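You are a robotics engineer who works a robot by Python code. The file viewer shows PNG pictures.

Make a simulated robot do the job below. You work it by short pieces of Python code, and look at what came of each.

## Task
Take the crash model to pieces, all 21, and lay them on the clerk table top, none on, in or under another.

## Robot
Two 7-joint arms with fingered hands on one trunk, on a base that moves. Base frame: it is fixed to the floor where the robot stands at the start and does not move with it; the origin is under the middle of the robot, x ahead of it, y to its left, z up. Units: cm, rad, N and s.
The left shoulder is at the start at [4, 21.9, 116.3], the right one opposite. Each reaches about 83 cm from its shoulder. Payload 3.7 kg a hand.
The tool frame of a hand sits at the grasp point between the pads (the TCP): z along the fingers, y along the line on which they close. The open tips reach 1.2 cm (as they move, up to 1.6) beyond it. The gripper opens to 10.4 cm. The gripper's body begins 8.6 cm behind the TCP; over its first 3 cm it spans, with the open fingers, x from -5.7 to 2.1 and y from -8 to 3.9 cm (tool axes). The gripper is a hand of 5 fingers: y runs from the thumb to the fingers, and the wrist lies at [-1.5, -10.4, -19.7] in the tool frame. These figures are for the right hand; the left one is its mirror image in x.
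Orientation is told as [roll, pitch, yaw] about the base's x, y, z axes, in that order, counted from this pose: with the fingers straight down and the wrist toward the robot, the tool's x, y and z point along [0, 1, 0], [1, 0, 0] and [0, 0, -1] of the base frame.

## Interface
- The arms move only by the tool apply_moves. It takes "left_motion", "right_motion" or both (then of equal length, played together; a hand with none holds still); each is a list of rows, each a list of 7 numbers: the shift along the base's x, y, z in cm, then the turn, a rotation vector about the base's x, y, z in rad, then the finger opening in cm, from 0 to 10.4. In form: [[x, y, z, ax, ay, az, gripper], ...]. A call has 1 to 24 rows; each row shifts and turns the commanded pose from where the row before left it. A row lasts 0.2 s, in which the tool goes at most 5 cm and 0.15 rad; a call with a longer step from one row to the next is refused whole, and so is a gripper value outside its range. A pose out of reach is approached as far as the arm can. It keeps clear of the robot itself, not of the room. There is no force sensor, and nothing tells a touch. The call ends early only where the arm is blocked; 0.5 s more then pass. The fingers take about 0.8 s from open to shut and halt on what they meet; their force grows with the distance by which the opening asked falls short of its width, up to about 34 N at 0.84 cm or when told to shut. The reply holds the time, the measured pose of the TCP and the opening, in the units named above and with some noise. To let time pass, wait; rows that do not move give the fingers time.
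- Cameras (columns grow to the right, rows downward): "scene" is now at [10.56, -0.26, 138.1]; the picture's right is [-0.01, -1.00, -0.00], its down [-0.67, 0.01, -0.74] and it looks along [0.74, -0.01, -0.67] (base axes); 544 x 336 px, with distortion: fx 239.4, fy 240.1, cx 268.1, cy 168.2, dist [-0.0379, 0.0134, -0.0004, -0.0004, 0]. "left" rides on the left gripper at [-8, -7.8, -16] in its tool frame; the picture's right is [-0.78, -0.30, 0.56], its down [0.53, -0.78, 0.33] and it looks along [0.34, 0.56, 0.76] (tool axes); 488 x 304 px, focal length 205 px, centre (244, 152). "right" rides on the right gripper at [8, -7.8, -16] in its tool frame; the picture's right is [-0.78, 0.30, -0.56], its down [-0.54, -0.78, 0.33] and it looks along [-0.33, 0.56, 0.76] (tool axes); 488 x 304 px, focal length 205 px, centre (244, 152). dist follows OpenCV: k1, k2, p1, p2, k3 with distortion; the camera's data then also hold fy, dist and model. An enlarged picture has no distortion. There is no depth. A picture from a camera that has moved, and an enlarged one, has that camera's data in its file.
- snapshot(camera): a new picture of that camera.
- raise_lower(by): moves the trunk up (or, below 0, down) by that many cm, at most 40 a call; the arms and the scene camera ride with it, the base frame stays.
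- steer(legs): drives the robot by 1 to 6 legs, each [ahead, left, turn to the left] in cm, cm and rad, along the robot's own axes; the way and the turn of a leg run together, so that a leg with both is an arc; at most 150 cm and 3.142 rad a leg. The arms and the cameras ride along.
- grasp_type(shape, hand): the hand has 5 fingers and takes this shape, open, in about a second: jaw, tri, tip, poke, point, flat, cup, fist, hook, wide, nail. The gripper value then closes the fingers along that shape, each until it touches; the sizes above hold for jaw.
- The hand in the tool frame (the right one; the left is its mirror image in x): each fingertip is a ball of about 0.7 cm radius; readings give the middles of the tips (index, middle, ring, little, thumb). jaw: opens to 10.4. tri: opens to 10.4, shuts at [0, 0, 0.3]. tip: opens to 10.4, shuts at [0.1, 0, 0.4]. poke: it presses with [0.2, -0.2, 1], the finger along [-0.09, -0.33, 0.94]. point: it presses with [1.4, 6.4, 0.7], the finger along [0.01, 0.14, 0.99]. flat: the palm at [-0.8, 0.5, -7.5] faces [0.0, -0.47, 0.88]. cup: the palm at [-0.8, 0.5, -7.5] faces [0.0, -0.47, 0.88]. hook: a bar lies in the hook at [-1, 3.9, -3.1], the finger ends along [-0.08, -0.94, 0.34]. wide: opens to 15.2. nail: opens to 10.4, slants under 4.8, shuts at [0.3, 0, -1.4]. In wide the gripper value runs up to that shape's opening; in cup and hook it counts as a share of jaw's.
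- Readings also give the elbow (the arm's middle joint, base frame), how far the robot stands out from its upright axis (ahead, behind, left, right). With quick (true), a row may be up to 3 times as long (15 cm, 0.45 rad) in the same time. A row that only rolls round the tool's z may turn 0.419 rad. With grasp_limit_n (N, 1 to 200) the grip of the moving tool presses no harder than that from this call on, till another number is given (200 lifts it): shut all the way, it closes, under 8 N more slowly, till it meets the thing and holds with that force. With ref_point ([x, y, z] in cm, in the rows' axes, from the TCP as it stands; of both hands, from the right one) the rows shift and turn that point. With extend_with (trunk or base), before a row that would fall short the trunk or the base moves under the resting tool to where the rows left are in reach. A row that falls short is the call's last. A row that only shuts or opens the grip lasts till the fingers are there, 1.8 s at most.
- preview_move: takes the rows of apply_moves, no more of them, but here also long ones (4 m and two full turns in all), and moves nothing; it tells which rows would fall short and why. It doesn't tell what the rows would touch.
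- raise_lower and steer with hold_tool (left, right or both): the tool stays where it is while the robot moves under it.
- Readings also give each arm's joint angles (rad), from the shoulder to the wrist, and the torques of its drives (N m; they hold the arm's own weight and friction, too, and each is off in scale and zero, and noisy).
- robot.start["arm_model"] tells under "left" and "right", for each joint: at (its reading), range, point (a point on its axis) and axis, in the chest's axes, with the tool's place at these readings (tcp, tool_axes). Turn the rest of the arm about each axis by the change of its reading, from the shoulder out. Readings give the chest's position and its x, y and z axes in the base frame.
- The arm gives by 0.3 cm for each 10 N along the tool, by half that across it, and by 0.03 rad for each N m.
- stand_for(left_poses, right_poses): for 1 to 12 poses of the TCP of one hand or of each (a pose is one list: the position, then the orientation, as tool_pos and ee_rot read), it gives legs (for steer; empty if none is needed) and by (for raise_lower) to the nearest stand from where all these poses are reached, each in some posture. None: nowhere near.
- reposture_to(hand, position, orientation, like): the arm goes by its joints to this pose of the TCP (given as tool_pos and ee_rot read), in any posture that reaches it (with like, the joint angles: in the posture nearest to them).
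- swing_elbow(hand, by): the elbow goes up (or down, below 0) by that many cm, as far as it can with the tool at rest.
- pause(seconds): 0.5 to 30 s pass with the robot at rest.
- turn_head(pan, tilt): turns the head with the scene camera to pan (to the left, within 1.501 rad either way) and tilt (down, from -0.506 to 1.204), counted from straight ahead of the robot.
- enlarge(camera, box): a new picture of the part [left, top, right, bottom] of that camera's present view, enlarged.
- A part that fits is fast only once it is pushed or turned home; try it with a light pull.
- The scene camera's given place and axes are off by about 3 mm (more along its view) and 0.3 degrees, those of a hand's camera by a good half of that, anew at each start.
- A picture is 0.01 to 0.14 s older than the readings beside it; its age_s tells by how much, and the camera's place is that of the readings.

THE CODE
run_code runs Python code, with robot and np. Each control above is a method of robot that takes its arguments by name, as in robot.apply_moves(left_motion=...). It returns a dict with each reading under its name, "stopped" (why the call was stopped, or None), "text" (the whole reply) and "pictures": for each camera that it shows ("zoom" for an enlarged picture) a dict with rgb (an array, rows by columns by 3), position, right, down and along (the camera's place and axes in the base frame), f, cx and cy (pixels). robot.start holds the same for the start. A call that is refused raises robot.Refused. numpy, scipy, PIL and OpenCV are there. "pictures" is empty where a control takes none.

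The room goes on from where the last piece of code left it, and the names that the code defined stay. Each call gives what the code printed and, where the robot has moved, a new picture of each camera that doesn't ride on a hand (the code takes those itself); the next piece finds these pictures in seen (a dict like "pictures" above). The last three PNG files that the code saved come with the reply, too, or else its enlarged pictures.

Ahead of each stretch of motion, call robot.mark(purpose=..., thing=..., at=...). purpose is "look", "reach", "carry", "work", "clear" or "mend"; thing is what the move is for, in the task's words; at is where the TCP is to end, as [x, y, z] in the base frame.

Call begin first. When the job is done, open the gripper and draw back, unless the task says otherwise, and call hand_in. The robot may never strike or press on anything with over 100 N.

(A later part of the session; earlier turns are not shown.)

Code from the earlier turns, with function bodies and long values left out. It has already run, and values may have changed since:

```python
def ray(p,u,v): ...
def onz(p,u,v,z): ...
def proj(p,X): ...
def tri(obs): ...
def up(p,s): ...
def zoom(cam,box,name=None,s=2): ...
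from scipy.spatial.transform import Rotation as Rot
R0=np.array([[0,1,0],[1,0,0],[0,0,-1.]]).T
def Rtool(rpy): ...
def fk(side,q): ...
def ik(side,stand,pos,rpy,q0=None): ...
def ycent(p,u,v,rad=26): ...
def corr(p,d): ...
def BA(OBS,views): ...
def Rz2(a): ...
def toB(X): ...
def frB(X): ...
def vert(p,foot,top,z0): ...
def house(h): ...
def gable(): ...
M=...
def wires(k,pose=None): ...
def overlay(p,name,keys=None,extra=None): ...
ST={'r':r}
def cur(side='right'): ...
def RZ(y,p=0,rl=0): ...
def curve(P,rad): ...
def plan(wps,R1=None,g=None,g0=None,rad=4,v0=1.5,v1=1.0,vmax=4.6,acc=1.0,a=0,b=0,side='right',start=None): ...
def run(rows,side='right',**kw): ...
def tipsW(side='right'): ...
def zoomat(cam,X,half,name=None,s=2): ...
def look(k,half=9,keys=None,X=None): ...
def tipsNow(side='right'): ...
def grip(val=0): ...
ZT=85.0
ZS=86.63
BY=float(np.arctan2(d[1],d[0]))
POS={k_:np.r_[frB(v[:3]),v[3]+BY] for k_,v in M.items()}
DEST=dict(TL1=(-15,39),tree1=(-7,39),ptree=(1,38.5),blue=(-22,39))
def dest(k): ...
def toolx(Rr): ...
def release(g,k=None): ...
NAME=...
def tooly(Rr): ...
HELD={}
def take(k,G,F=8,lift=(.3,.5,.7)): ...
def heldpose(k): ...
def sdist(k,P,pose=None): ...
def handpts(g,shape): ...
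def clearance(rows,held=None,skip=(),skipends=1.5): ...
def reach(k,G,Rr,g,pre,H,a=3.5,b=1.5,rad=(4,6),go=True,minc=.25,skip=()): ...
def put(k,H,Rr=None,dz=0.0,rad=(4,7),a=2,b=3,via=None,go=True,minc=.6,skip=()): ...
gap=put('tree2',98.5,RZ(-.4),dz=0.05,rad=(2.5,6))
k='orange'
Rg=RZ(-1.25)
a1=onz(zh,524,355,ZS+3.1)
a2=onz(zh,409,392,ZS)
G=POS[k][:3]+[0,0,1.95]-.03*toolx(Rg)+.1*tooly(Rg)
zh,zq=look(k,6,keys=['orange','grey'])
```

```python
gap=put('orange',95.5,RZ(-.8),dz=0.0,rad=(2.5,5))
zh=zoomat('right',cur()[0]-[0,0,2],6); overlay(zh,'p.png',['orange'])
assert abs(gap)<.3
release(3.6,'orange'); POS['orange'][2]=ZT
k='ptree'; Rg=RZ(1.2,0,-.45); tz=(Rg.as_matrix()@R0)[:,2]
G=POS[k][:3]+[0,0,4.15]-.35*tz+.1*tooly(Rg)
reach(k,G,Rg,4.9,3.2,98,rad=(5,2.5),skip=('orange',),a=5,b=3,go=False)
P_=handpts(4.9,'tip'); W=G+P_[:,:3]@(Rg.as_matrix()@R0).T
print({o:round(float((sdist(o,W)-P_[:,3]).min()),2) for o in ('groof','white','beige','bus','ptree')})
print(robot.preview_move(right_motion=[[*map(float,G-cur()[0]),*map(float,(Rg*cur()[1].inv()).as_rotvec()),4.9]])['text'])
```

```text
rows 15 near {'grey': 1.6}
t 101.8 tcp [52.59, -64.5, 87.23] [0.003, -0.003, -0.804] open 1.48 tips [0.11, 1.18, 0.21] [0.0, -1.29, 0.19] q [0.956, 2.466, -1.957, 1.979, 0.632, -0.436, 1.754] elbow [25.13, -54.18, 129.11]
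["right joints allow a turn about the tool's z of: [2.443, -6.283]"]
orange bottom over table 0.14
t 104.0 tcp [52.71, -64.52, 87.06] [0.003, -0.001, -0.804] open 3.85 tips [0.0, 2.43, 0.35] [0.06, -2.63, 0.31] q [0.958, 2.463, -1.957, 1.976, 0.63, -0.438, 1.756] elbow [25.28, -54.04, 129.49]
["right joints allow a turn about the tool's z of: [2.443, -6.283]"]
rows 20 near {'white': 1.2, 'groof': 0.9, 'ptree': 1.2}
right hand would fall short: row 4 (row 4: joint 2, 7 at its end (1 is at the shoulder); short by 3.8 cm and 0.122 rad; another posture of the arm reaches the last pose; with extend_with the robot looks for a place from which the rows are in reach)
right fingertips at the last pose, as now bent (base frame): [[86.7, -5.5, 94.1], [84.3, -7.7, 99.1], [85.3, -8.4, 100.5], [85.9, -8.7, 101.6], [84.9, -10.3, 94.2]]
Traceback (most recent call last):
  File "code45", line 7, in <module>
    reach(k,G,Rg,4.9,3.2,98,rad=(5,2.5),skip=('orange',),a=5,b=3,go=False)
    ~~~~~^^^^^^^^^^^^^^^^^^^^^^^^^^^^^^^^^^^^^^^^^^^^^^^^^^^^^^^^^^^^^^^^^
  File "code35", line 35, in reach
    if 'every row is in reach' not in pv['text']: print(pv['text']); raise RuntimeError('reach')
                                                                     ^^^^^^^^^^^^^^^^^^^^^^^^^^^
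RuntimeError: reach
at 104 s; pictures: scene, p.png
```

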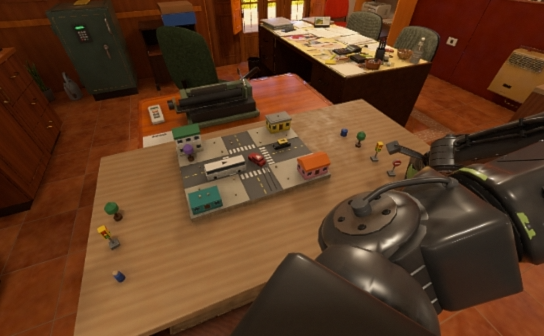

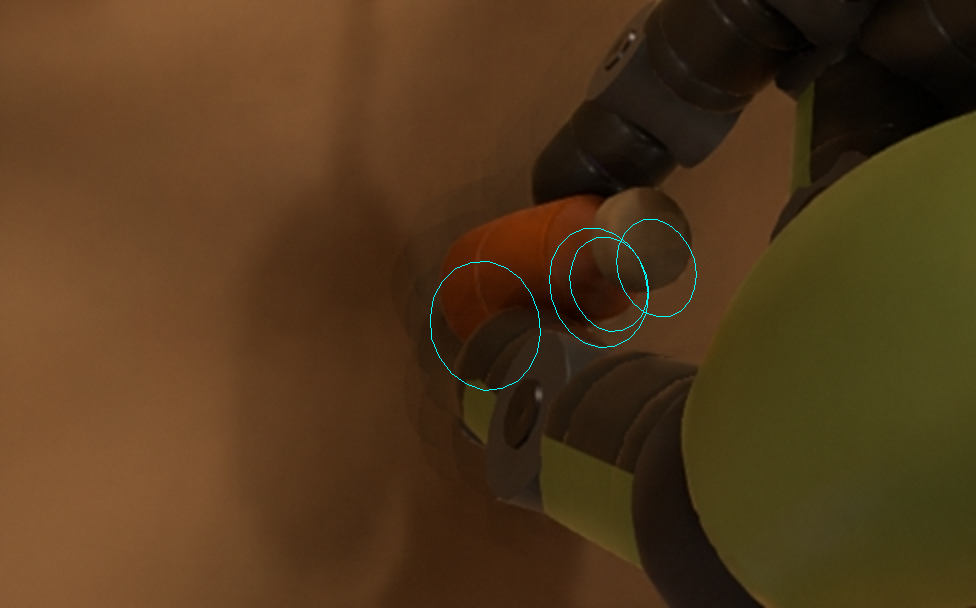

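```python
p=cur()[0]
def tryrows(rows):
    t=robot.preview_move(right_motion=rows[:24])['text'].split('\n')[0]; return len(rows),t[:170]
for H,a,via in [(98,12,None),(98,20,None),(96,12,None),(96,20,None),(96,8,[66,-52]),(96,16,[66,-52]),(95,25,[66,-52])]:
    wp=[[p[0],p[1],H]]+([[*via,H+1]] if via else [])+[[G[0],G[1],98],G+[0,0,3.2]]
    rows=plan(wp,Rg,g=4.9,rad=[4]+([10] if via else [])+[2.5],v0=1.8,v1=1.3,a=a,b=3)
    print(H,a,via,tryrows(rows),clearance(rows,skip=('orange',)))
P_=handpts(4.9,'tip'); W=G+P_[:,:3]@(Rg.as_matrix()@R0).T
print({o:round(float((sdist(o,W)-P_[:,3]).min()),2) for o in ('groof','white','beige','bus','ptree')})
```

```text
98 12 None (21, 'right hand would fall short: row 4 (row 4: joint 2 at its end (1 is at the shoulder); short by 3.6 cm and 0.017 rad; another posture of the arm reaches the last pose; wit') {'white': 1.2, 'groof': 0.9, 'ptree': 1.2}
98 20 None (23, 'right hand would fall short: row 4 (row 4: joint 2 at its end (1 is at the shoulder); short by 3.8 cm and 0.0 rad; another posture of the arm reaches the last pose; with ') {'white': 1.2, 'groof': 0.9, 'ptree': 1.2}
96 12 None (21, 'right hand would fall short: row 4, 5, 6 (row 4: joint 2 at its end (1 is at the shoulder); short by 1.4 cm and 0.0 rad; another posture of the arm reaches the last pose;') {'white': 1.2, 'groof': 0.9, 'ptree': 1.2}
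96 20 None (23, 'right hand would fall short: row 4, 5 (row 4: joint 2, 7 at its end (1 is at the shoulder); short by 1.1 cm and 0.0 rad; another posture of the arm reaches the last pose;') {'white': 1.2, 'groof': 0.9, 'ptree': 1.2}
96 8 [66, -52] (21, 'every row is in reach') {'white': 1.2, 'groof': 0.9, 'ptree': 1.2}
96 16 [66, -52] (22, 'every row is in reach') {'white': 1.2, 'groof': 0.9, 'ptree': 1.2}
95 25 [66, -52] (24, 'every row is in reach') {'white': 1.2, 'groof': 0.9, 'ptree': 1.2}
{'groof': 0.13, 'white': 1.09, 'beige': 1.2, 'bus': 4.95, 'ptree': 0.7}
at 104 s; pictures: scene
```

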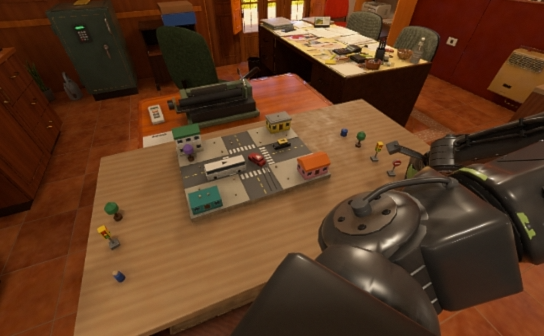

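```python
for yw,rl in [(1.2,-.6),(1.35,-.55),(1.35,-.65),(1.5,-.55),(1.5,-.65),(1.3,-.75)]:
    Rg=RZ(yw,0,rl); tz=(Rg.as_matrix()@R0)[:,2]; G=POS[k][:3]+[0,0,4.2]-.35*tz+.1*tooly(Rg)
    W=G+P_[:,:3]@(Rg.as_matrix()@R0).T
    rows=plan([[p[0],p[1],96],[66,-52,97],[G[0],G[1],98],G+[0,0,3.2]],Rg,g=4.9,rad=[4,10,2.5],v0=1.8,v1=1.3,a=7,b=3)
    print(yw,rl,{o:round(float((sdist(o,W)-P_[:,3]).min()),2) for o in ('groof','white','beige','bus','ptree')},tryrows(rows),clearance(rows,skip=('orange',)))
```

```text
1.2 -0.6 {'groof': 0.97, 'white': 1.09, 'beige': 1.22, 'bus': 4.71, 'ptree': 0.7} (21, 'every row is in reach') {'white': 1.2, 'groof': 0.9, 'ptree': 1.3}
1.35 -0.55 {'groof': 1.07, 'white': 1.55, 'beige': 1.66, 'bus': 5.15, 'ptree': 0.7} (21, 'every row is in reach') {'white': 1.7, 'groof': 1.4, 'ptree': 1.3}
1.35 -0.65 {'groof': 1.65, 'white': 1.55, 'beige': 1.66, 'bus': 4.65, 'ptree': 0.7} (22, 'every row is in reach') {'white': 1.7, 'groof': 1.4, 'ptree': 1.3}
1.5 -0.55 {'groof': 1.51, 'white': 2.03, 'beige': 2.12, 'bus': 5.47, 'ptree': 0.7} (22, 'every row is in reach') {'groof': 1.8, 'ptree': 1.3}
1.5 -0.65 {'groof': 2.05, 'white': 2.03, 'beige': 2.12, 'bus': 4.96, 'ptree': 0.7} (22, 'every row is in reach') {'groof': 1.8, 'ptree': 1.3}
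1.3 -0.75 {'groof': 2.08, 'white': 1.4, 'beige': 1.51, 'bus': 4.09, 'ptree': 0.7} (21, 'every row is in reach') {'white': 1.5, 'groof': 1.2, 'ptree': 1.3}
at 104 s; pictures: scene
```

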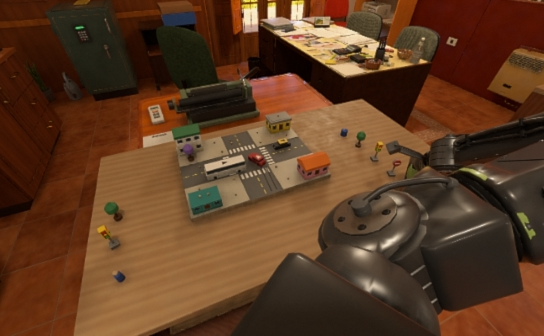

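```python
Rg=RZ(1.35,0,-.6); tz=(Rg.as_matrix()@R0)[:,2]; G=POS[k][:3]+[0,0,4.2]-.35*tz+.1*tooly(Rg)
rows=plan([[p[0],p[1],96],[66,-52,97],[G[0],G[1],98],G+[0,0,3.2]],Rg,g=4.9,rad=[4,10,2.5],v0=1.8,v1=1.3,a=7,b=3)
print(tryrows(rows))
robot.mark(purpose='reach',thing=NAME[k],at=G.tolist())
run(rows)
print(G,tipsNow())
zh,zq=look(k,7,keys=['ptree','groof','white','beige'])
```

```text
(21, 'every row is in reach')
t 109.5 tcp [85.77, -7.84, 94.34] [-0.595, 0.0, 1.355] open 4.8 tips [0.04, 3.09, 0.42] [-0.08, -3.17, 0.29] q [-0.845, 2.456, 0.131, 1.59, -0.124, -0.065, 1.656] elbow [56.95, -30.41, 130.91]
["right joints allow a turn about the tool's z of: [1.571, -1.222]"]
[85.674 -7.675 91.119] [[ 86.5  -4.9  94.1]
 [ 83.7  -7.9  98.8]
 [ 84.4  -8.3 100.4]
 [ 84.9  -8.5 101.6]
 [ 85.1 -11.   94.2]]
at 110 s; pictures: scene, h.png, s.png
```

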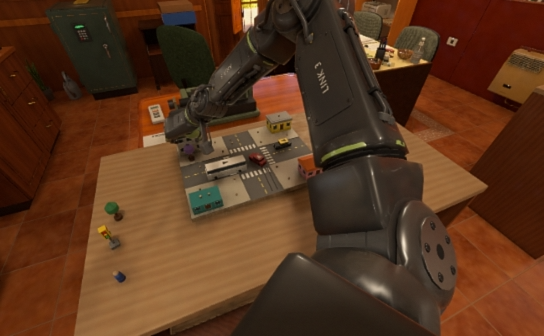

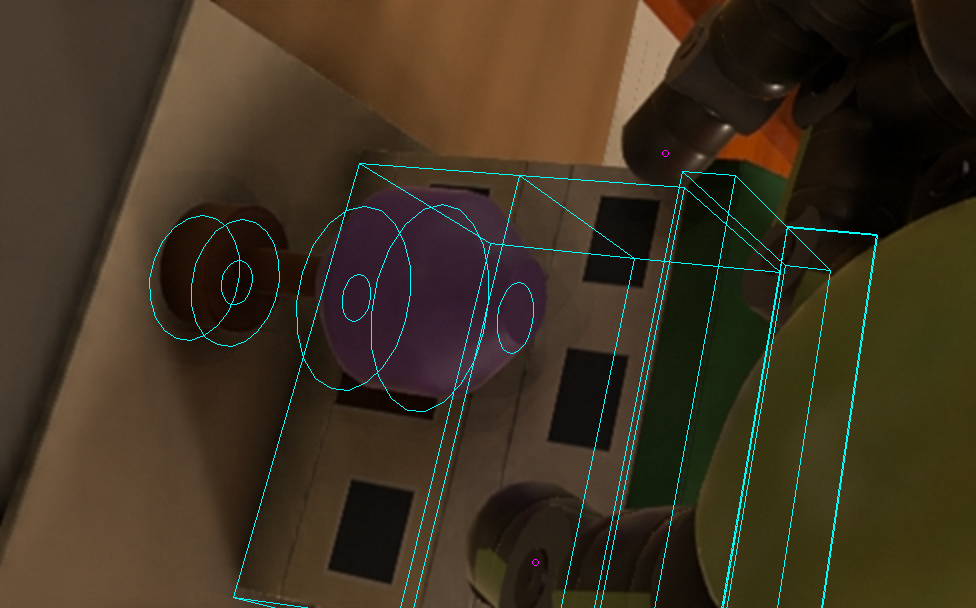

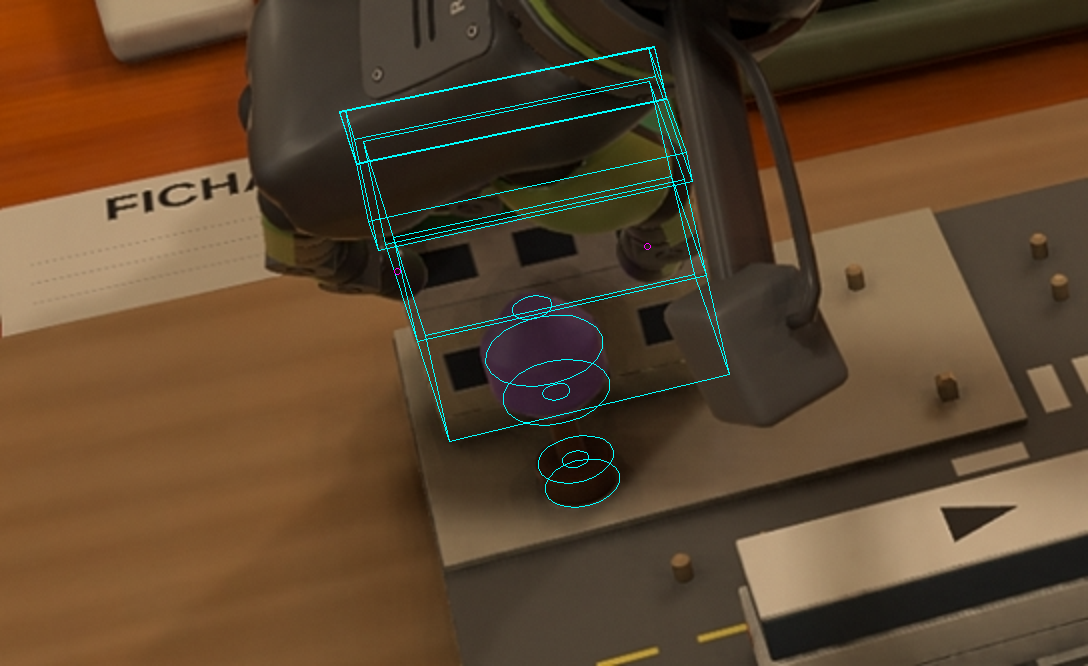

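```python
print(tri([(zh,526,296),(zq,531,305)]), onz(zh,205,264,ZS), onz(zh,243,268,ZS+.85), onz(zq,581,484,ZS), POS[k])
print('beige FL bottom',tri([(zh,363,150),(zq,447,440)]), frB([12.64-2.55,16.25+3.87,ZS]))
for n,(u,v) in dict(beigeTop=(527,163),whiteSock=(573,166)).items(): print(n,vert(zh,(363,150),(u,v),ZS))
print(vert(zh,(237,588),(421,600),ZS), onz(zh,237,588,ZS))
Gt=G+[0.05,0.25,0]
rows=plan([Gt],v0=1.3,v1=.7)+[[0,0,0,0,0,0,4.9]]+[[0,0,d,0,0,0,4.9] for d in (.3,.5,.7)]; print(tryrows(rows),clearance(rows))
```

```text
(array([84.613, -7.847, 93.513]), [0.07, 0.07]) [85.922 -7.56  86.63 ] [85.862 -7.567 87.48 ] [85.817 -7.769 86.63 ] [85.845 -7.816 86.63   0.05 ]
beige FL bottom (array([88.074, -4.58 , 87.274]), [0.02, 0.02]) [88.86  -4.555 86.63 ]
beigeTop (array([10.08, 20.39, 86.63]), np.float64(90.22))
whiteSock (array([10.08, 20.39, 86.63]), np.float64(91.15))
(array([10.09, 12.53, 86.63]), np.float64(90.22)) [ 89.247 -12.138  86.63 ]
(7, 'every row is in reach') {'beige': 1.6, 'white': 1.5, 'groof': 1.3, 'ptree': 0.4}
at 110 s; pictures: scene
```

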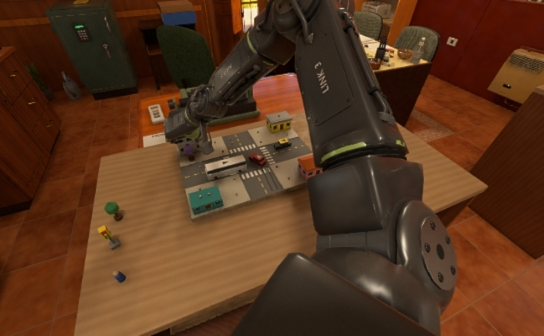

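```python
print(onz(zh,526,296,ZS+6.08))
POS[k][:2]=[85.87,-7.58]
G=POS[k][:3]+[0,0,4.2]-.35*tz+.1*tooly(Rg)
take(k,G,7); POS[k]=heldpose(k)
zh,zq=look(k,7,keys=['ptree'])
DEST['ptree']=(2,38.5)
put('ptree',94.5,None,go=False,rad=(1.5,5))
```

```text
[85.831 -7.491 92.71 ]
t 112.0 tcp [85.63, -7.71, 91.13] [-0.595, 0.0, 1.355] open 2.82 tips [-0.03, 1.97, 0.37] [0.06, -2.05, 0.29] q [-0.944, 2.433, 0.19, 1.573, -0.136, -0.119, 1.634] elbow [58.02, -30.09, 129.04]
["right joints allow a turn about the tool's z of: [1.222, -1.047]"]
t 113.0 tcp [85.5, -7.45, 92.65] [-0.595, -0.002, 1.355] open 2.7 tips [-0.03, 1.97, 0.37] [0.06, -2.05, 0.29] q [-0.897, 2.45, 0.162, 1.583, -0.117, -0.098, 1.639] elbow [57.66, -29.75, 130.27]
["right joints allow a turn about the tool's z of: [1.396, -1.222]"]
rows 9 near {'white': 2.0, 'groof': 1.7}
right hand would fall short: row 6, 7, 8, 9 (row 6: joint 1, 2 at its end (1 is at the shoulder); short by 3.7 cm and 0.0 rad; another posture of the arm reaches the last pose; with extend_with the robot looks for a place from which the rows are in reach)
right fingertips at the last pose, as now bent (base frame): [[80.3, 15.0, 89.2], [77.2, 13.5, 94.8], [78.0, 13.0, 96.2], [78.6, 12.9, 97.3], [79.4, 11.1, 89.3]]
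Traceback (most recent call last):
  File "code50", line 7, in <module>
    put('ptree',94.5,None,go=False,rad=(1.5,5))
    ~~~^^^^^^^^^^^^^^^^^^^^^^^^^^^^^^^^^^^^^^^^
  File "code35", line 47, in put
    if 'every row is in reach' not in pv['text']: print(pv['text']); raise RuntimeError('reach')
                                                                     ^^^^^^^^^^^^^^^^^^^^^^^^^^^
RuntimeError: reach
at 113 s; pictures: scene, h.png, s.png
```

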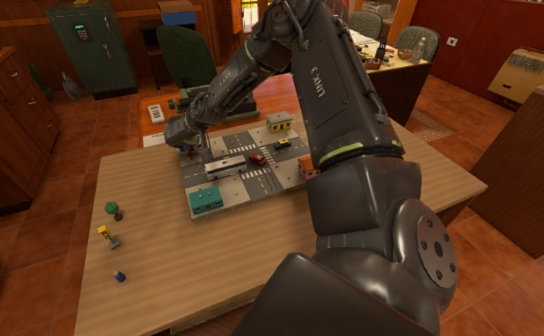

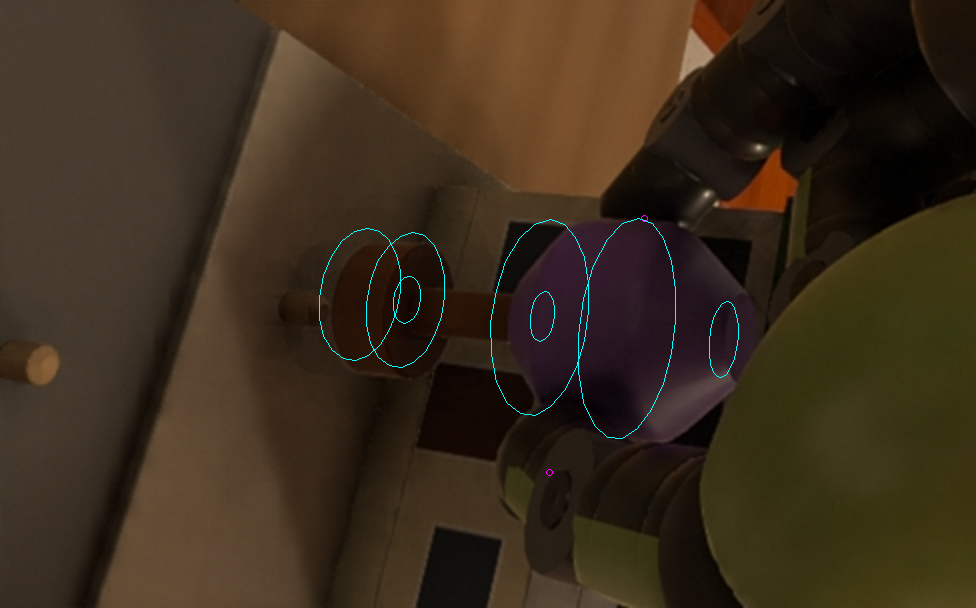

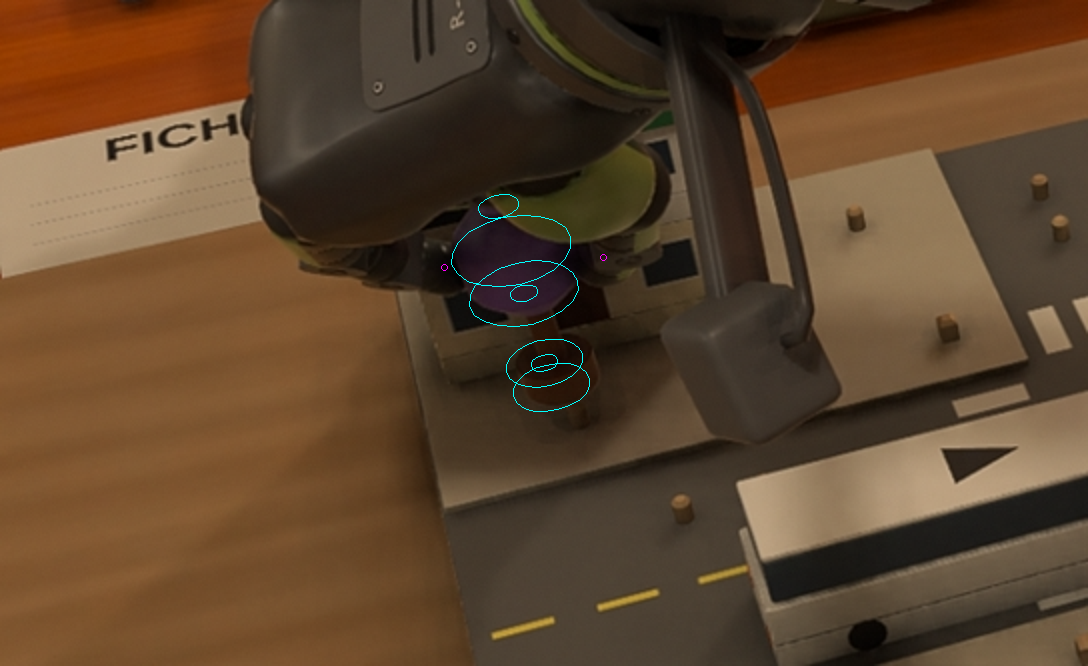

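```python
def chest():
    r=ST['r']; return np.array(r['chest position']),np.array(r['chest axes']).T
def nullpath(q0,sign,steps=40,side='right'):
    c,A=chest(); q=np.array(q0,float); p0_,R0_,_=fk(side,q); out=[]; prev=None
    def err(q):
        p,Rr,_=fk(side,q); return np.r_[p-p0_,20*Rot.from_matrix(Rr@R0_.T).as_rotvec()]
    for i in range(steps):
        J=np.array([(err(q+1e-5*np.eye(7)[j])-err(q))/1e-5 for j in range(7)]).T
        n=np.linalg.svd(J)[2][-1]
        if prev is None:
            dz=(fk(side,q+1e-3*n)[2][3]-fk(side,q)[2][3])[2]; n=n*np.sign(dz)*sign
        elif n@prev<0: n=-n
        prev=n; q=q+.15*n
        for _ in range(3): q=q-np.linalg.pinv(J)@err(q)
        out.append((q.copy(),A@fk(side,q)[2][3]+c))
    return out
for q,el in nullpath(ST['r']['right_joint angles'],-1)[::3]: print(q.round(2),el.round(1))
```

```text
[-0.9   2.44  0.17  1.58 -0.02 -0.1   1.53] [ 57.5 -30.2 129.8]
[-0.91  2.41  0.21  1.58  0.28 -0.1   1.2 ] [ 57.6 -30.9 129.3]
[-0.92  2.37  0.26  1.58  0.58 -0.12  0.86] [ 57.7 -31.8 128.7]
[-0.94  2.32  0.34  1.58  0.86 -0.16  0.53] [ 57.8 -33.1 127.6]
[-1.01  2.22  0.51  1.58  1.07 -0.26  0.2 ] [ 58.  -35.3 125.2]
[-1.17  2.1   0.8   1.58  1.13 -0.4  -0.02] [ 58.  -37.6 121.6]
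[-1.4   2.03  1.13  1.58  1.12 -0.53 -0.16] [ 57.8 -39.  118. ]
[-1.65  2.    1.48  1.58  1.1  -0.63 -0.25] [ 57.5 -39.7 114.8]
[-1.9   2.01  1.82  1.58  1.06 -0.73 -0.34] [ 57.1 -39.8 111.7]
[-2.14  2.06  2.17  1.58  1.01 -0.84 -0.43] [ 56.6 -39.5 108.3]
[-2.35  2.16  2.5   1.58  0.93 -0.97 -0.54] [ 55.7 -38.2 104.2]
[-2.49  2.32  2.81  1.58  0.82 -1.13 -0.69] [ 54.5 -35.3  99.6]
[-2.55  2.54  3.08  1.58  0.67 -1.29 -0.88] [ 52.9 -30.6  95.6]
[-2.53  2.76  3.32  1.58  0.49 -1.42 -1.09] [ 51.2 -24.6  93.2]
at 113 s; pictures: none, as the robot has not moved
```

```python
for D_,yw in [((11,28),1.35),((12,30),1.35),((11,28),1.57),((12,30),1.57),((9,33),1.57),((5,36),1.57),((2,38.5),1.8),((8,38),1.8)]:
    DEST['ptree']=D_
    off,Rg_,a0=HELD[k]; p,Rc,_=cur(); Rr=RZ(yw-1.355)*Rc
    T=dest(k)-(Rr*Rg_.inv()).apply(off); v=frB([6.5,24.5,94.])
    rows=plan([[p[0],p[1],93.6],v,[T[0],T[1],93],T],Rr,rad=[1,5,3],v0=1.5,v1=.45,a=2,b=2)
    print(D_,yw,tryrows(rows),clearance(rows,k))
```

```text
(11, 28) 1.35 (7, 'right hand would fall short: row 5, 6, 7 (row 5: joint 1, 2 at its end (1 is at the shoulder); short by 1.4 cm and 0.0 rad; another posture of the arm reaches the last po') {'white': 1.8, 'groof': 1.6}
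(12, 30) 1.35 (8, 'right hand would fall short: row 5, 6, 7, 8 (row 5: joint 1, 2 at its end (1 is at the shoulder); short by 1.3 cm and 0.0 rad; another posture of the arm reaches the last') {'white': 1.8, 'groof': 1.6}
(11, 28) 1.57 (7, 'right hand would fall short: row 5, 6, 7 (row 5: joint 1, 2 at its end (1 is at the shoulder); short by 1.1 cm and 0.017 rad; another posture of the arm reaches the last ') {'white': 1.8, 'groof': 1.6}
(12, 30) 1.57 (8, 'right hand would fall short: row 5, 6, 7, 8 (row 5: joint 1, 2 at its end (1 is at the shoulder); short by 1.0 cm and 0.017 rad; another posture of the arm reaches the la') {'white': 1.8, 'groof': 1.6}
(9, 33) 1.57 (8, 'right hand would fall short: row 5, 6, 7, 8 (row 5: joint 1, 2 at its end (1 is at the shoulder); short by 1.0 cm and 0.017 rad; another posture of the arm reaches the la') {'white': 1.8, 'groof': 1.6}
(5, 36) 1.57 (9, 'right hand would fall short: row 6, 7, 8, 9 (row 6: joint 1, 2 at its end (1 is at the shoulder); short by 2.1 cm and 0.017 rad; another posture of the arm reaches the la') {'white': 1.8, 'groof': 1.6}
(2, 38.5) 1.8 (9, 'right hand would fall short: row 6, 7, 8, 9 (row 6: joint 1, 2 at its end (1 is at the shoulder); short by 2.2 cm and 0.052 rad; another posture of the arm reaches the la') {'white': 1.8, 'groof': 1.6}
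(8, 38) 1.8 (9, 'right hand would fall short: row 5, 6, 7, 8, 9 (row 5: joint 1, 2 at its end (1 is at the shoulder); short by 1.2 cm and 0.017 rad; another posture of the arm reaches the') {'white': 1.8, 'groof': 1.6}
at 113 s; pictures: scene
```

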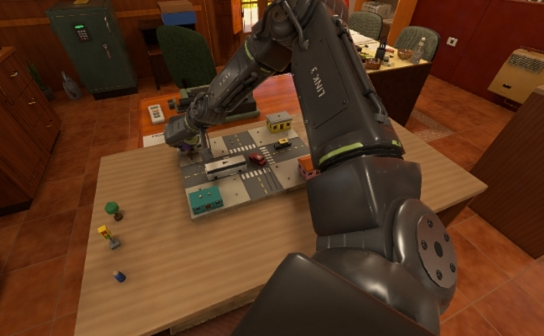

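```python
DEST['ptree']=(9,-38.5)
Rp=RZ(-.7)*cur()[1]
via=[[84.5,-22,98.3]]
put('ptree',98.3,Rp,go=False,rad=(3,7),via=via,a=5,b=3)
gap=put('ptree',98.3,Rp,dz=0.0,rad=(3,7),via=via,a=5,b=3)
zh,zq=look(k,7,keys=['ptree','tank'])
```

```text
rows 18 near {'white': 1.9, 'groof': 1.6}
rows 18 near {'white': 1.9, 'groof': 1.6}
t 119.7 tcp [90.48, -63.07, 89.67] [-0.597, 0.002, 0.655] open 2.79 tips [0.06, 1.79, 0.38] [0.06, -2.05, 0.29] q [0.234, 1.295, 0.187, 0.539, 1.511, -0.796, -1.454] elbow [49.71, -48.46, 108.73]
["right joints allow a turn about the tool's z of: [0.349, 0.0]"]
ptree bottom over table 0.17
at 120 s; pictures: scene, h.png, s.png
```

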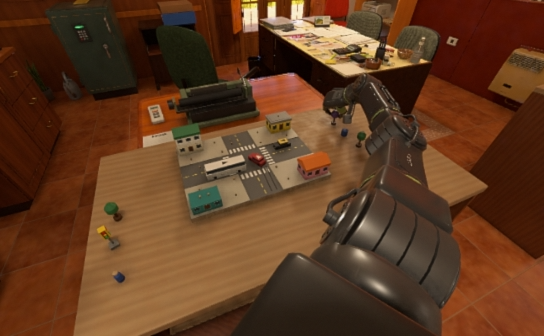

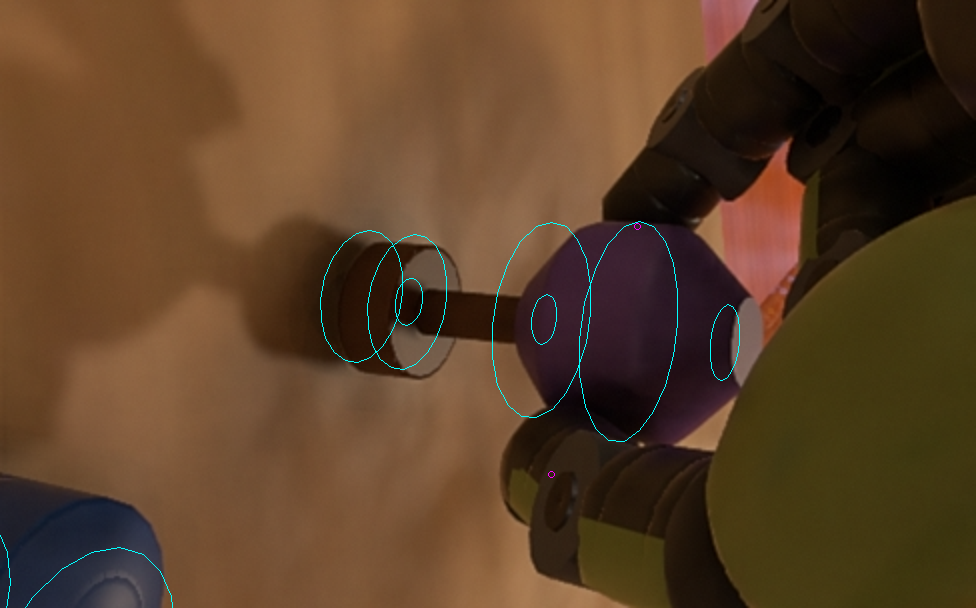

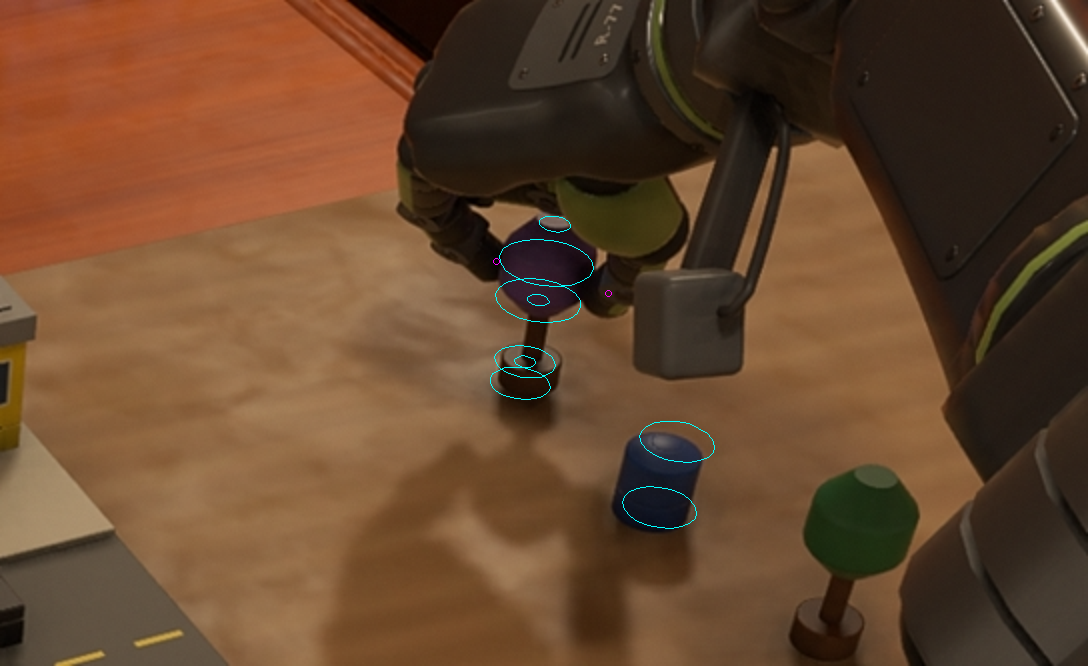

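```python
robot.mark(purpose='carry',thing=NAME[k],at=(cur()[0]-[0,0,.3]).tolist())
run([[0,0,-.3,0,0,0,0]])
POS[k]=heldpose(k); print(POS[k])
release(5.0,'ptree'); POS['ptree'][2]=ZT
k='grey'; Rg=RZ(BY); G=POS[k][:3]+[0,0,.8]
reach(k,G,Rg,8.0,4.5,97,rad=(3,1),skip=('ptree',),a=3,b=.5)
r=robot.grasp_type(shape='tri',hand='right'); ST['r']=r; ST['gright']=10.4; print(r['right_fingertips'],r['right_opening'],r['right_tool_pos'])
zh,zq=look(k,8,keys=['grey','yellow'])
```

```text
t 120.4 tcp [90.53, -63.2, 89.23] [-0.597, 0.002, 0.655] open 2.79 tips [0.06, 1.79, 0.38] [0.06, -2.05, 0.29] q [0.236, 1.29, 0.187, 0.536, 1.513, -0.792, -1.463] elbow [50.08, -48.21, 108.4]
["right joints allow a turn about the tool's z of: [0.349, 0.0]"]
[ 90.796 -63.268  84.73   -0.65 ]
t 121.9 tcp [90.57, -63.21, 89.24] [-0.597, 0.002, 0.655] open 5.12 tips [0.02, 3.25, 0.32] [0.02, -3.29, 0.32] q [0.248, 1.29, 0.182, 0.529, 1.511, -0.792, -1.466] elbow [50.03, -48.14, 108.54]
["right joints allow a turn about the tool's z of: [0.349, 0.0]"]
rows 10 near {}
t 124.5 tcp [93.1, -40.7, 96.05] [-0.006, 0.001, 0.046] open 7.58 tips [-0.07, 4.69, 0.3] [0.02, -4.74, 0.35] q [0.759, 1.196, -0.222, 0.969, 0.956, -1.21, 0.065] elbow [54.03, -44.06, 108.92]
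["right joints allow a turn about the tool's z of: [1.396, -0.524]"]
[[0.95, 5.92, 0.26], [-0.93, 5.27, 0.46], [-2.47, -0.65, -5.58], [-3.6, -0.86, -6.15], [-0.03, -5.84, 0.2]] 10.23 [93.09, -40.63, 95.99]
at 125 s; pictures: scene, h.png, s.png
```

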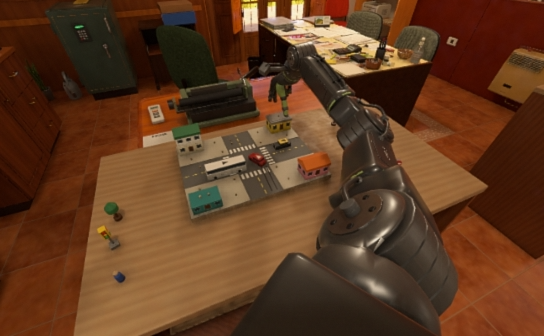

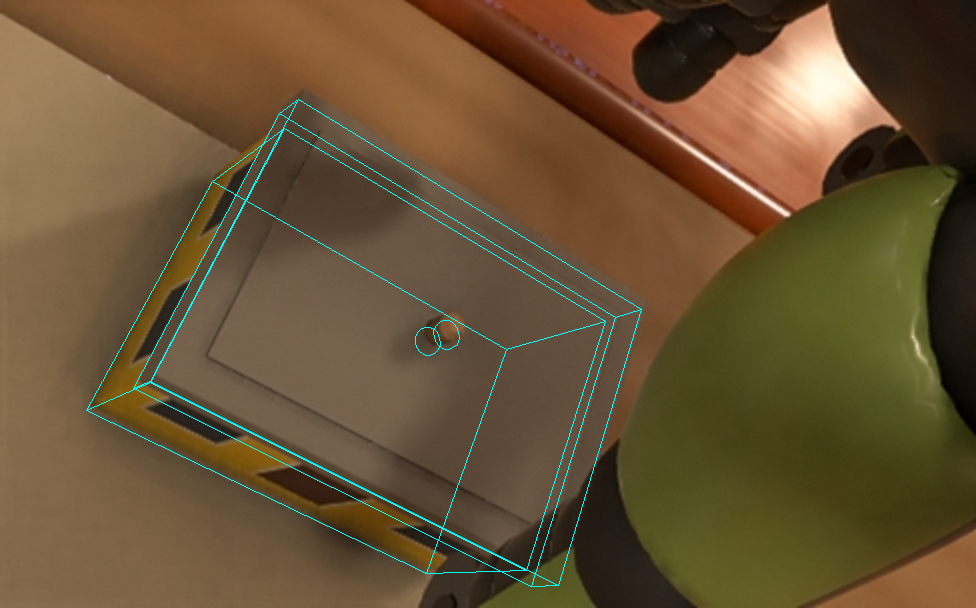

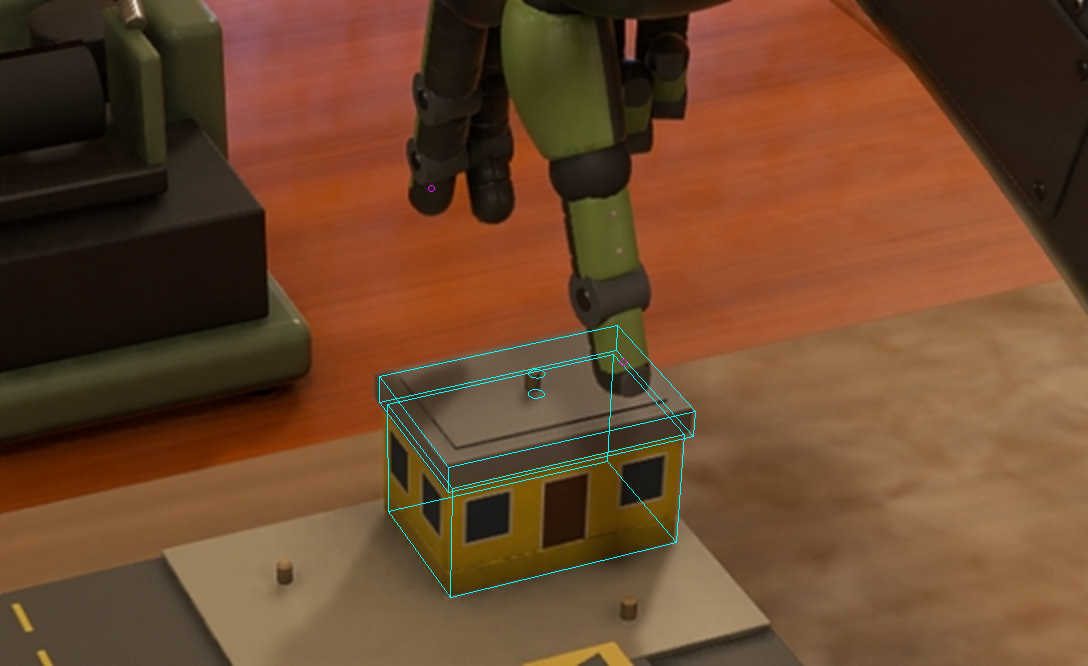

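```python
def take(k,G,F=8,lift=(.3,.5,.7),g=None):
    robot.mark(purpose='reach',thing=NAME[k],at=[float(x) for x in G])
    rows=plan([G],g=g,v0=1.5,v1=.7,b=1.0); print('near',clearance(rows))
    r=run(rows+grip(0),grasp_limit_n=F); print(r['right_fingertips'])
    p,Rr,_=cur(); HELD[k]=(POS[k][:3]-p,Rr,POS[k][3])
    robot.mark(purpose='work',thing=NAME[k],at=(G+[0,0,sum(lift)]).tolist())
    r=run([[0,0,d,0,0,0,0] for d in lift]); print(r['right_fingertips']); return r
POS['grey'][:2]=[93.23,-40.72]; POS['yellow'][:2]=[93.2,-40.72]
G=POS[k][:3]+[0,0,.85]+.05*tooly(Rg)
take(k,G,12,g=8.2); POS[k]=heldpose(k)
zh,zq=look(k,8,keys=['grey','yellow'])
```

```text
near {'yellow': 1.4, 'grey': 1.2}
t 128.6 tcp [93.22, -40.68, 91.3] [-0.004, 0.001, 0.047] open 5.52 tips [0.7, 2.94, 0.45] [-0.05, -3.94, 0.29] q [0.653, 1.164, -0.199, 0.939, 0.974, -1.103, 0.058] elbow [53.29, -43.46, 107.08]
["right joints allow a turn about the tool's z of: [1.396, -0.524]"]
[[0.7, 2.94, 0.45], [-0.91, 3.14, 0.43], [-2.47, -0.65, -5.58], [-3.6, -0.86, -6.15], [-0.05, -3.94, 0.29]]
t 129.7 tcp [93.18, -40.71, 92.9] [-0.004, 0.001, 0.047] open 4.9 tips [0.9, 2.91, 0.35] [-0.01, -3.77, 0.36] q [0.691, 1.173, -0.204, 0.942, 0.967, -1.138, 0.052] elbow [53.62, -43.82, 107.89]
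["right joints allow a turn about the tool's z of: [1.396, -0.524]"]
[[0.9, 2.91, 0.35], [-0.98, 2.85, 0.31], [-2.45, -0.69, -6.26], [-3.6, -0.7, -6.89], [-0.01, -3.77, 0.36]]
at 130 s; pictures: scene, h.png, s.png
```

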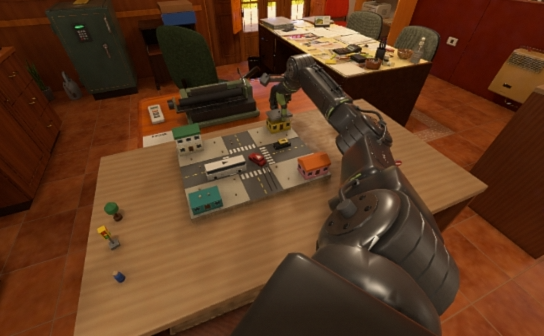

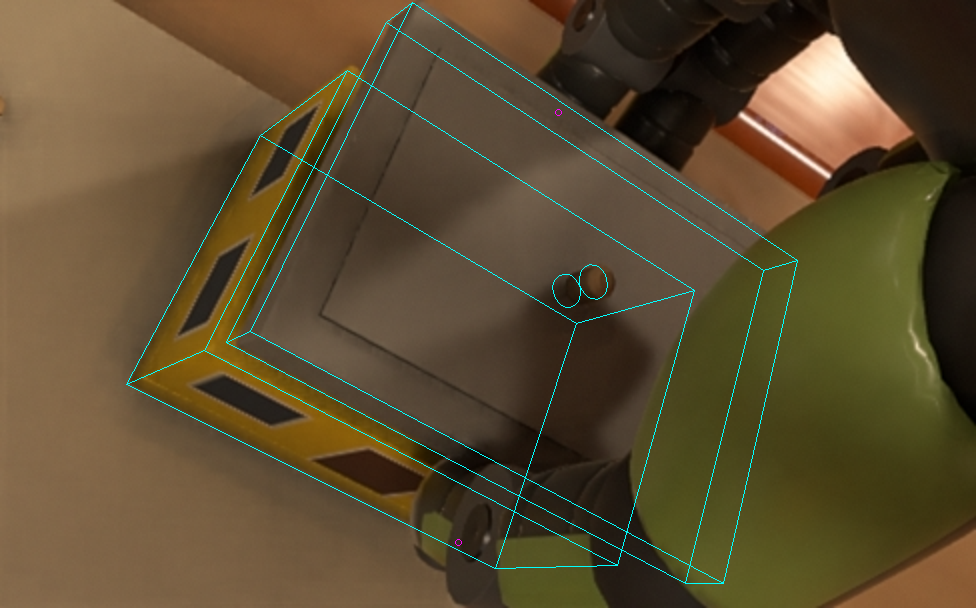

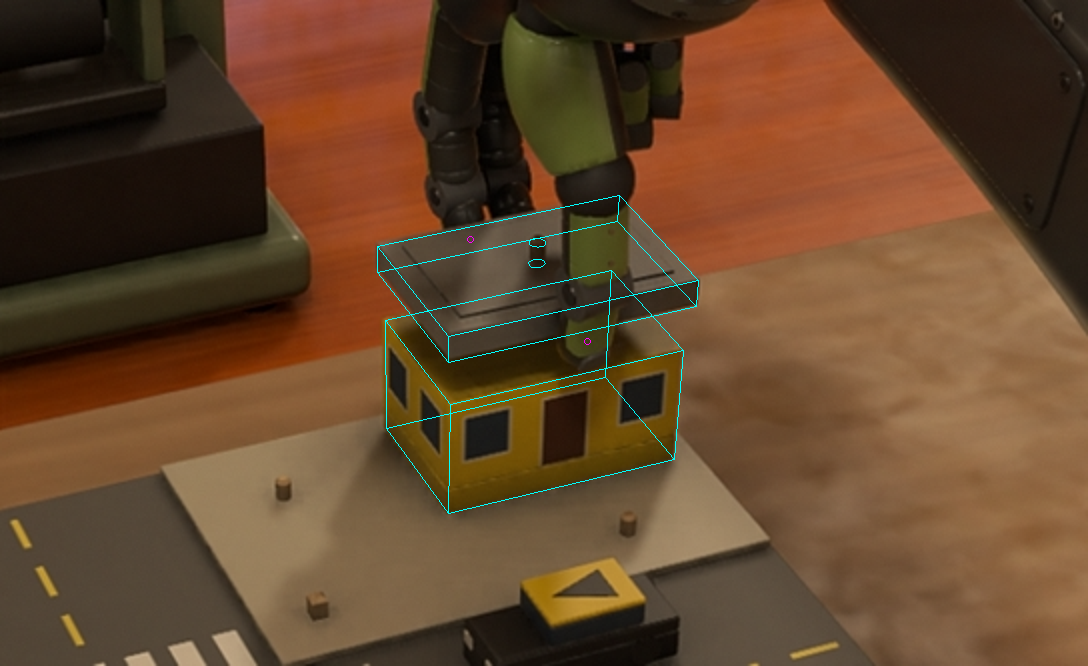

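```python
DEST.update(grey=(7,-28),yellow=(-2.5,-28),oroof=(-12,-28),pink=(-21.5,-28))
gap=put('grey',94.5,RZ(BY),dz=0.42,rad=(1.5,5))
zh,zq=look(k,8,keys=['grey'])
```

```text
rows 8 near {'yellow': 1.7}
t 131.8 tcp [88.22, -52.73, 86.14] [0.0, -0.002, 0.056] open 4.88 tips [0.82, 2.86, 0.35] [0.1, -3.74, 0.3] q [0.072, 1.285, 0.138, 0.833, 1.36, -0.895, -0.239] elbow [48.71, -48.82, 108.0]
["right joints allow a turn about the tool's z of: [1.571, -0.349]"]
grey bottom over table 0.42
at 132 s; pictures: scene, h.png, s.png
```

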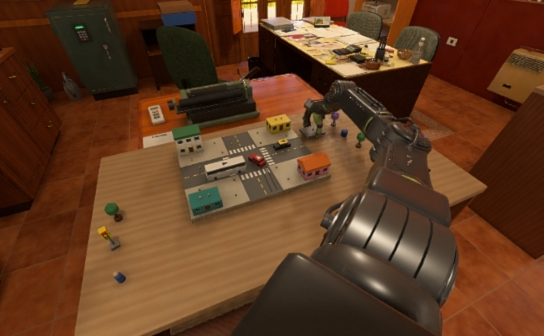

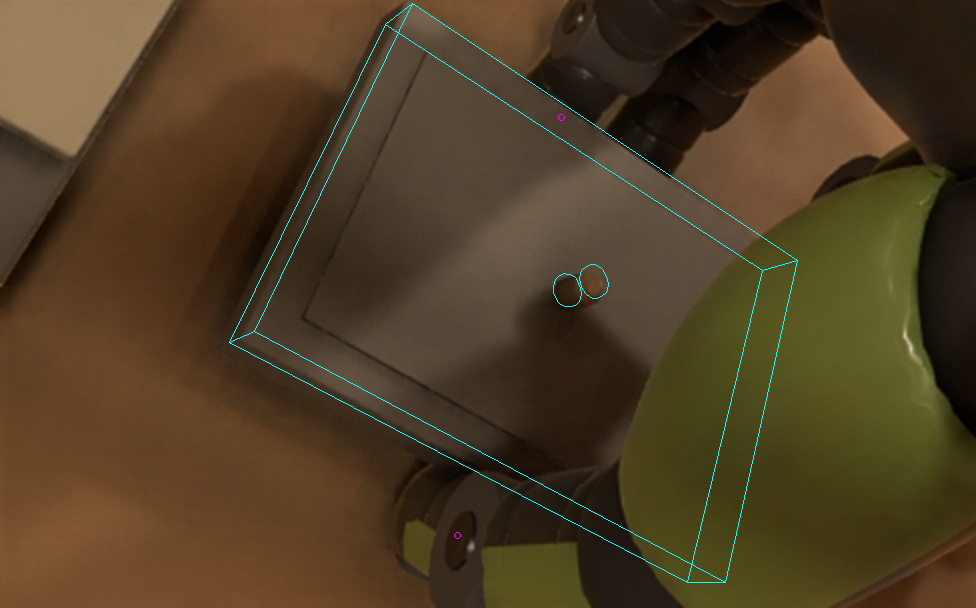

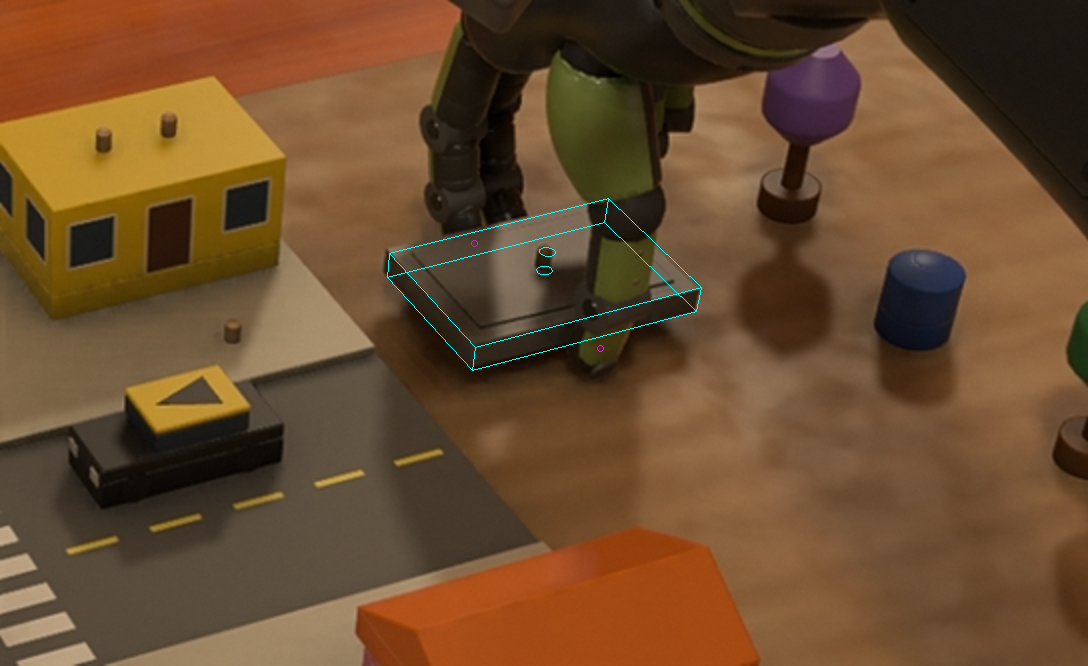

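```python
def pick(k,G,Rr,g,H,F,a=2.5,b=4,rad=(3,4),skip=(),lift=(.3,.5,.7),minc=.25,via=None):
    p=cur()[0]; robot.mark(purpose='reach',thing=NAME[k],at=[float(x) for x in G])
    wp=[[p[0],p[1],H]]+([list(v) for v in via] if via else [])+[[G[0],G[1],H],G]
    rows=plan(wp,Rr,g=g,rad=[rad[0]]+[10]*(len(via) if via else 0)+[rad[1]],v0=1.8,v1=.7,a=a,b=b)
    c=clearance(rows,skip=skip); print('rows',len(rows),'near',c)
    pv=robot.preview_move(right_motion=rows[:24])
    if 'every row is in reach' not in pv['text']: print(pv['text']); raise RuntimeError('reach')
    if c and min(c.values())<minc: raise RuntimeError('clearance')
    r=run(rows+grip(0),grasp_limit_n=F); print(r['right_fingertips'],'err',(cur()[0]-G).round(2))
    p,Rq,_=cur(); HELD[k]=(POS[k][:3]-p,Rq,POS[k][3])
    robot.mark(purpose='work',thing=NAME[k],at=(G+[0,0,sum(lift)]).tolist())
    r=run([[0,0,d,0,0,0,0] for d in lift]); print(r['right_fingertips']); POS[k]=heldpose(k); return r
PEGS=lambda h:[('box',.5,2.5,h,h+.7,0,0)]
for n in ('yellow','pink','teal','beige','white'): M[n][4]=M[n][4][:1]+PEGS(M[n][4][0][4])
release(7.8,'grey'); POS['grey'][2]=ZT
k='yellow'; Rg=RZ(BY); G=POS[k][:3]+[0,0,3.0]+.15*tooly(Rg)
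pick(k,G,Rg,7.8,94.5,14,rad=(4,2.5),skip=('grey',))
zh,zq=look(k,8,keys=['yellow','taxi'])
```

```text
t 133.2 tcp [88.21, -52.69, 86.09] [-0.001, 0.0, 0.058] open 7.65 tips [0.92, 4.37, 0.41] [0.02, -4.27, 0.41] q [0.073, 1.285, 0.138, 0.834, 1.36, -0.895, -0.239] elbow [48.97, -48.7, 107.83]
["right joints allow a turn about the tool's z of: [1.571, -0.349]"]
rows 9 near {'yellow': 1.1}
t 137.4 tcp [93.49, -40.82, 89.64] [0.0, 0.002, 0.047] open 4.98 tips [0.91, 2.6, 0.5] [0.02, -3.87, 0.38] q [0.663, 1.168, -0.267, 0.902, 1.018, -1.051, 0.054] elbow [53.62, -43.75, 106.85]
["right joints allow a turn about the tool's z of: [1.396, -0.524]"]
[[0.91, 2.6, 0.5], [-0.92, 2.8, 0.48], [-2.47, -0.67, -5.42], [-3.54, -0.91, -6.21], [0.02, -3.87, 0.38]] err [ 0.14 -0.11  0.01]
t 138.6 tcp [93.42, -40.77, 91.17] [-0.002, 0.002, 0.047] open 4.35 tips [0.92, 2.57, 0.4] [-0.06, -3.71, 0.37] q [0.695, 1.18, -0.269, 0.913, 1.011, -1.087, 0.054] elbow [54.05, -43.83, 107.37]
["right joints allow a turn about the tool's z of: [1.396, -0.524]"]
[[0.92, 2.57, 0.4], [-0.78, 2.5, 0.45], [-2.54, -0.66, -6.33], [-3.57, -0.62, -6.75], [-0.06, -3.71, 0.37]]
at 139 s; pictures: scene, h.png, s.png
```

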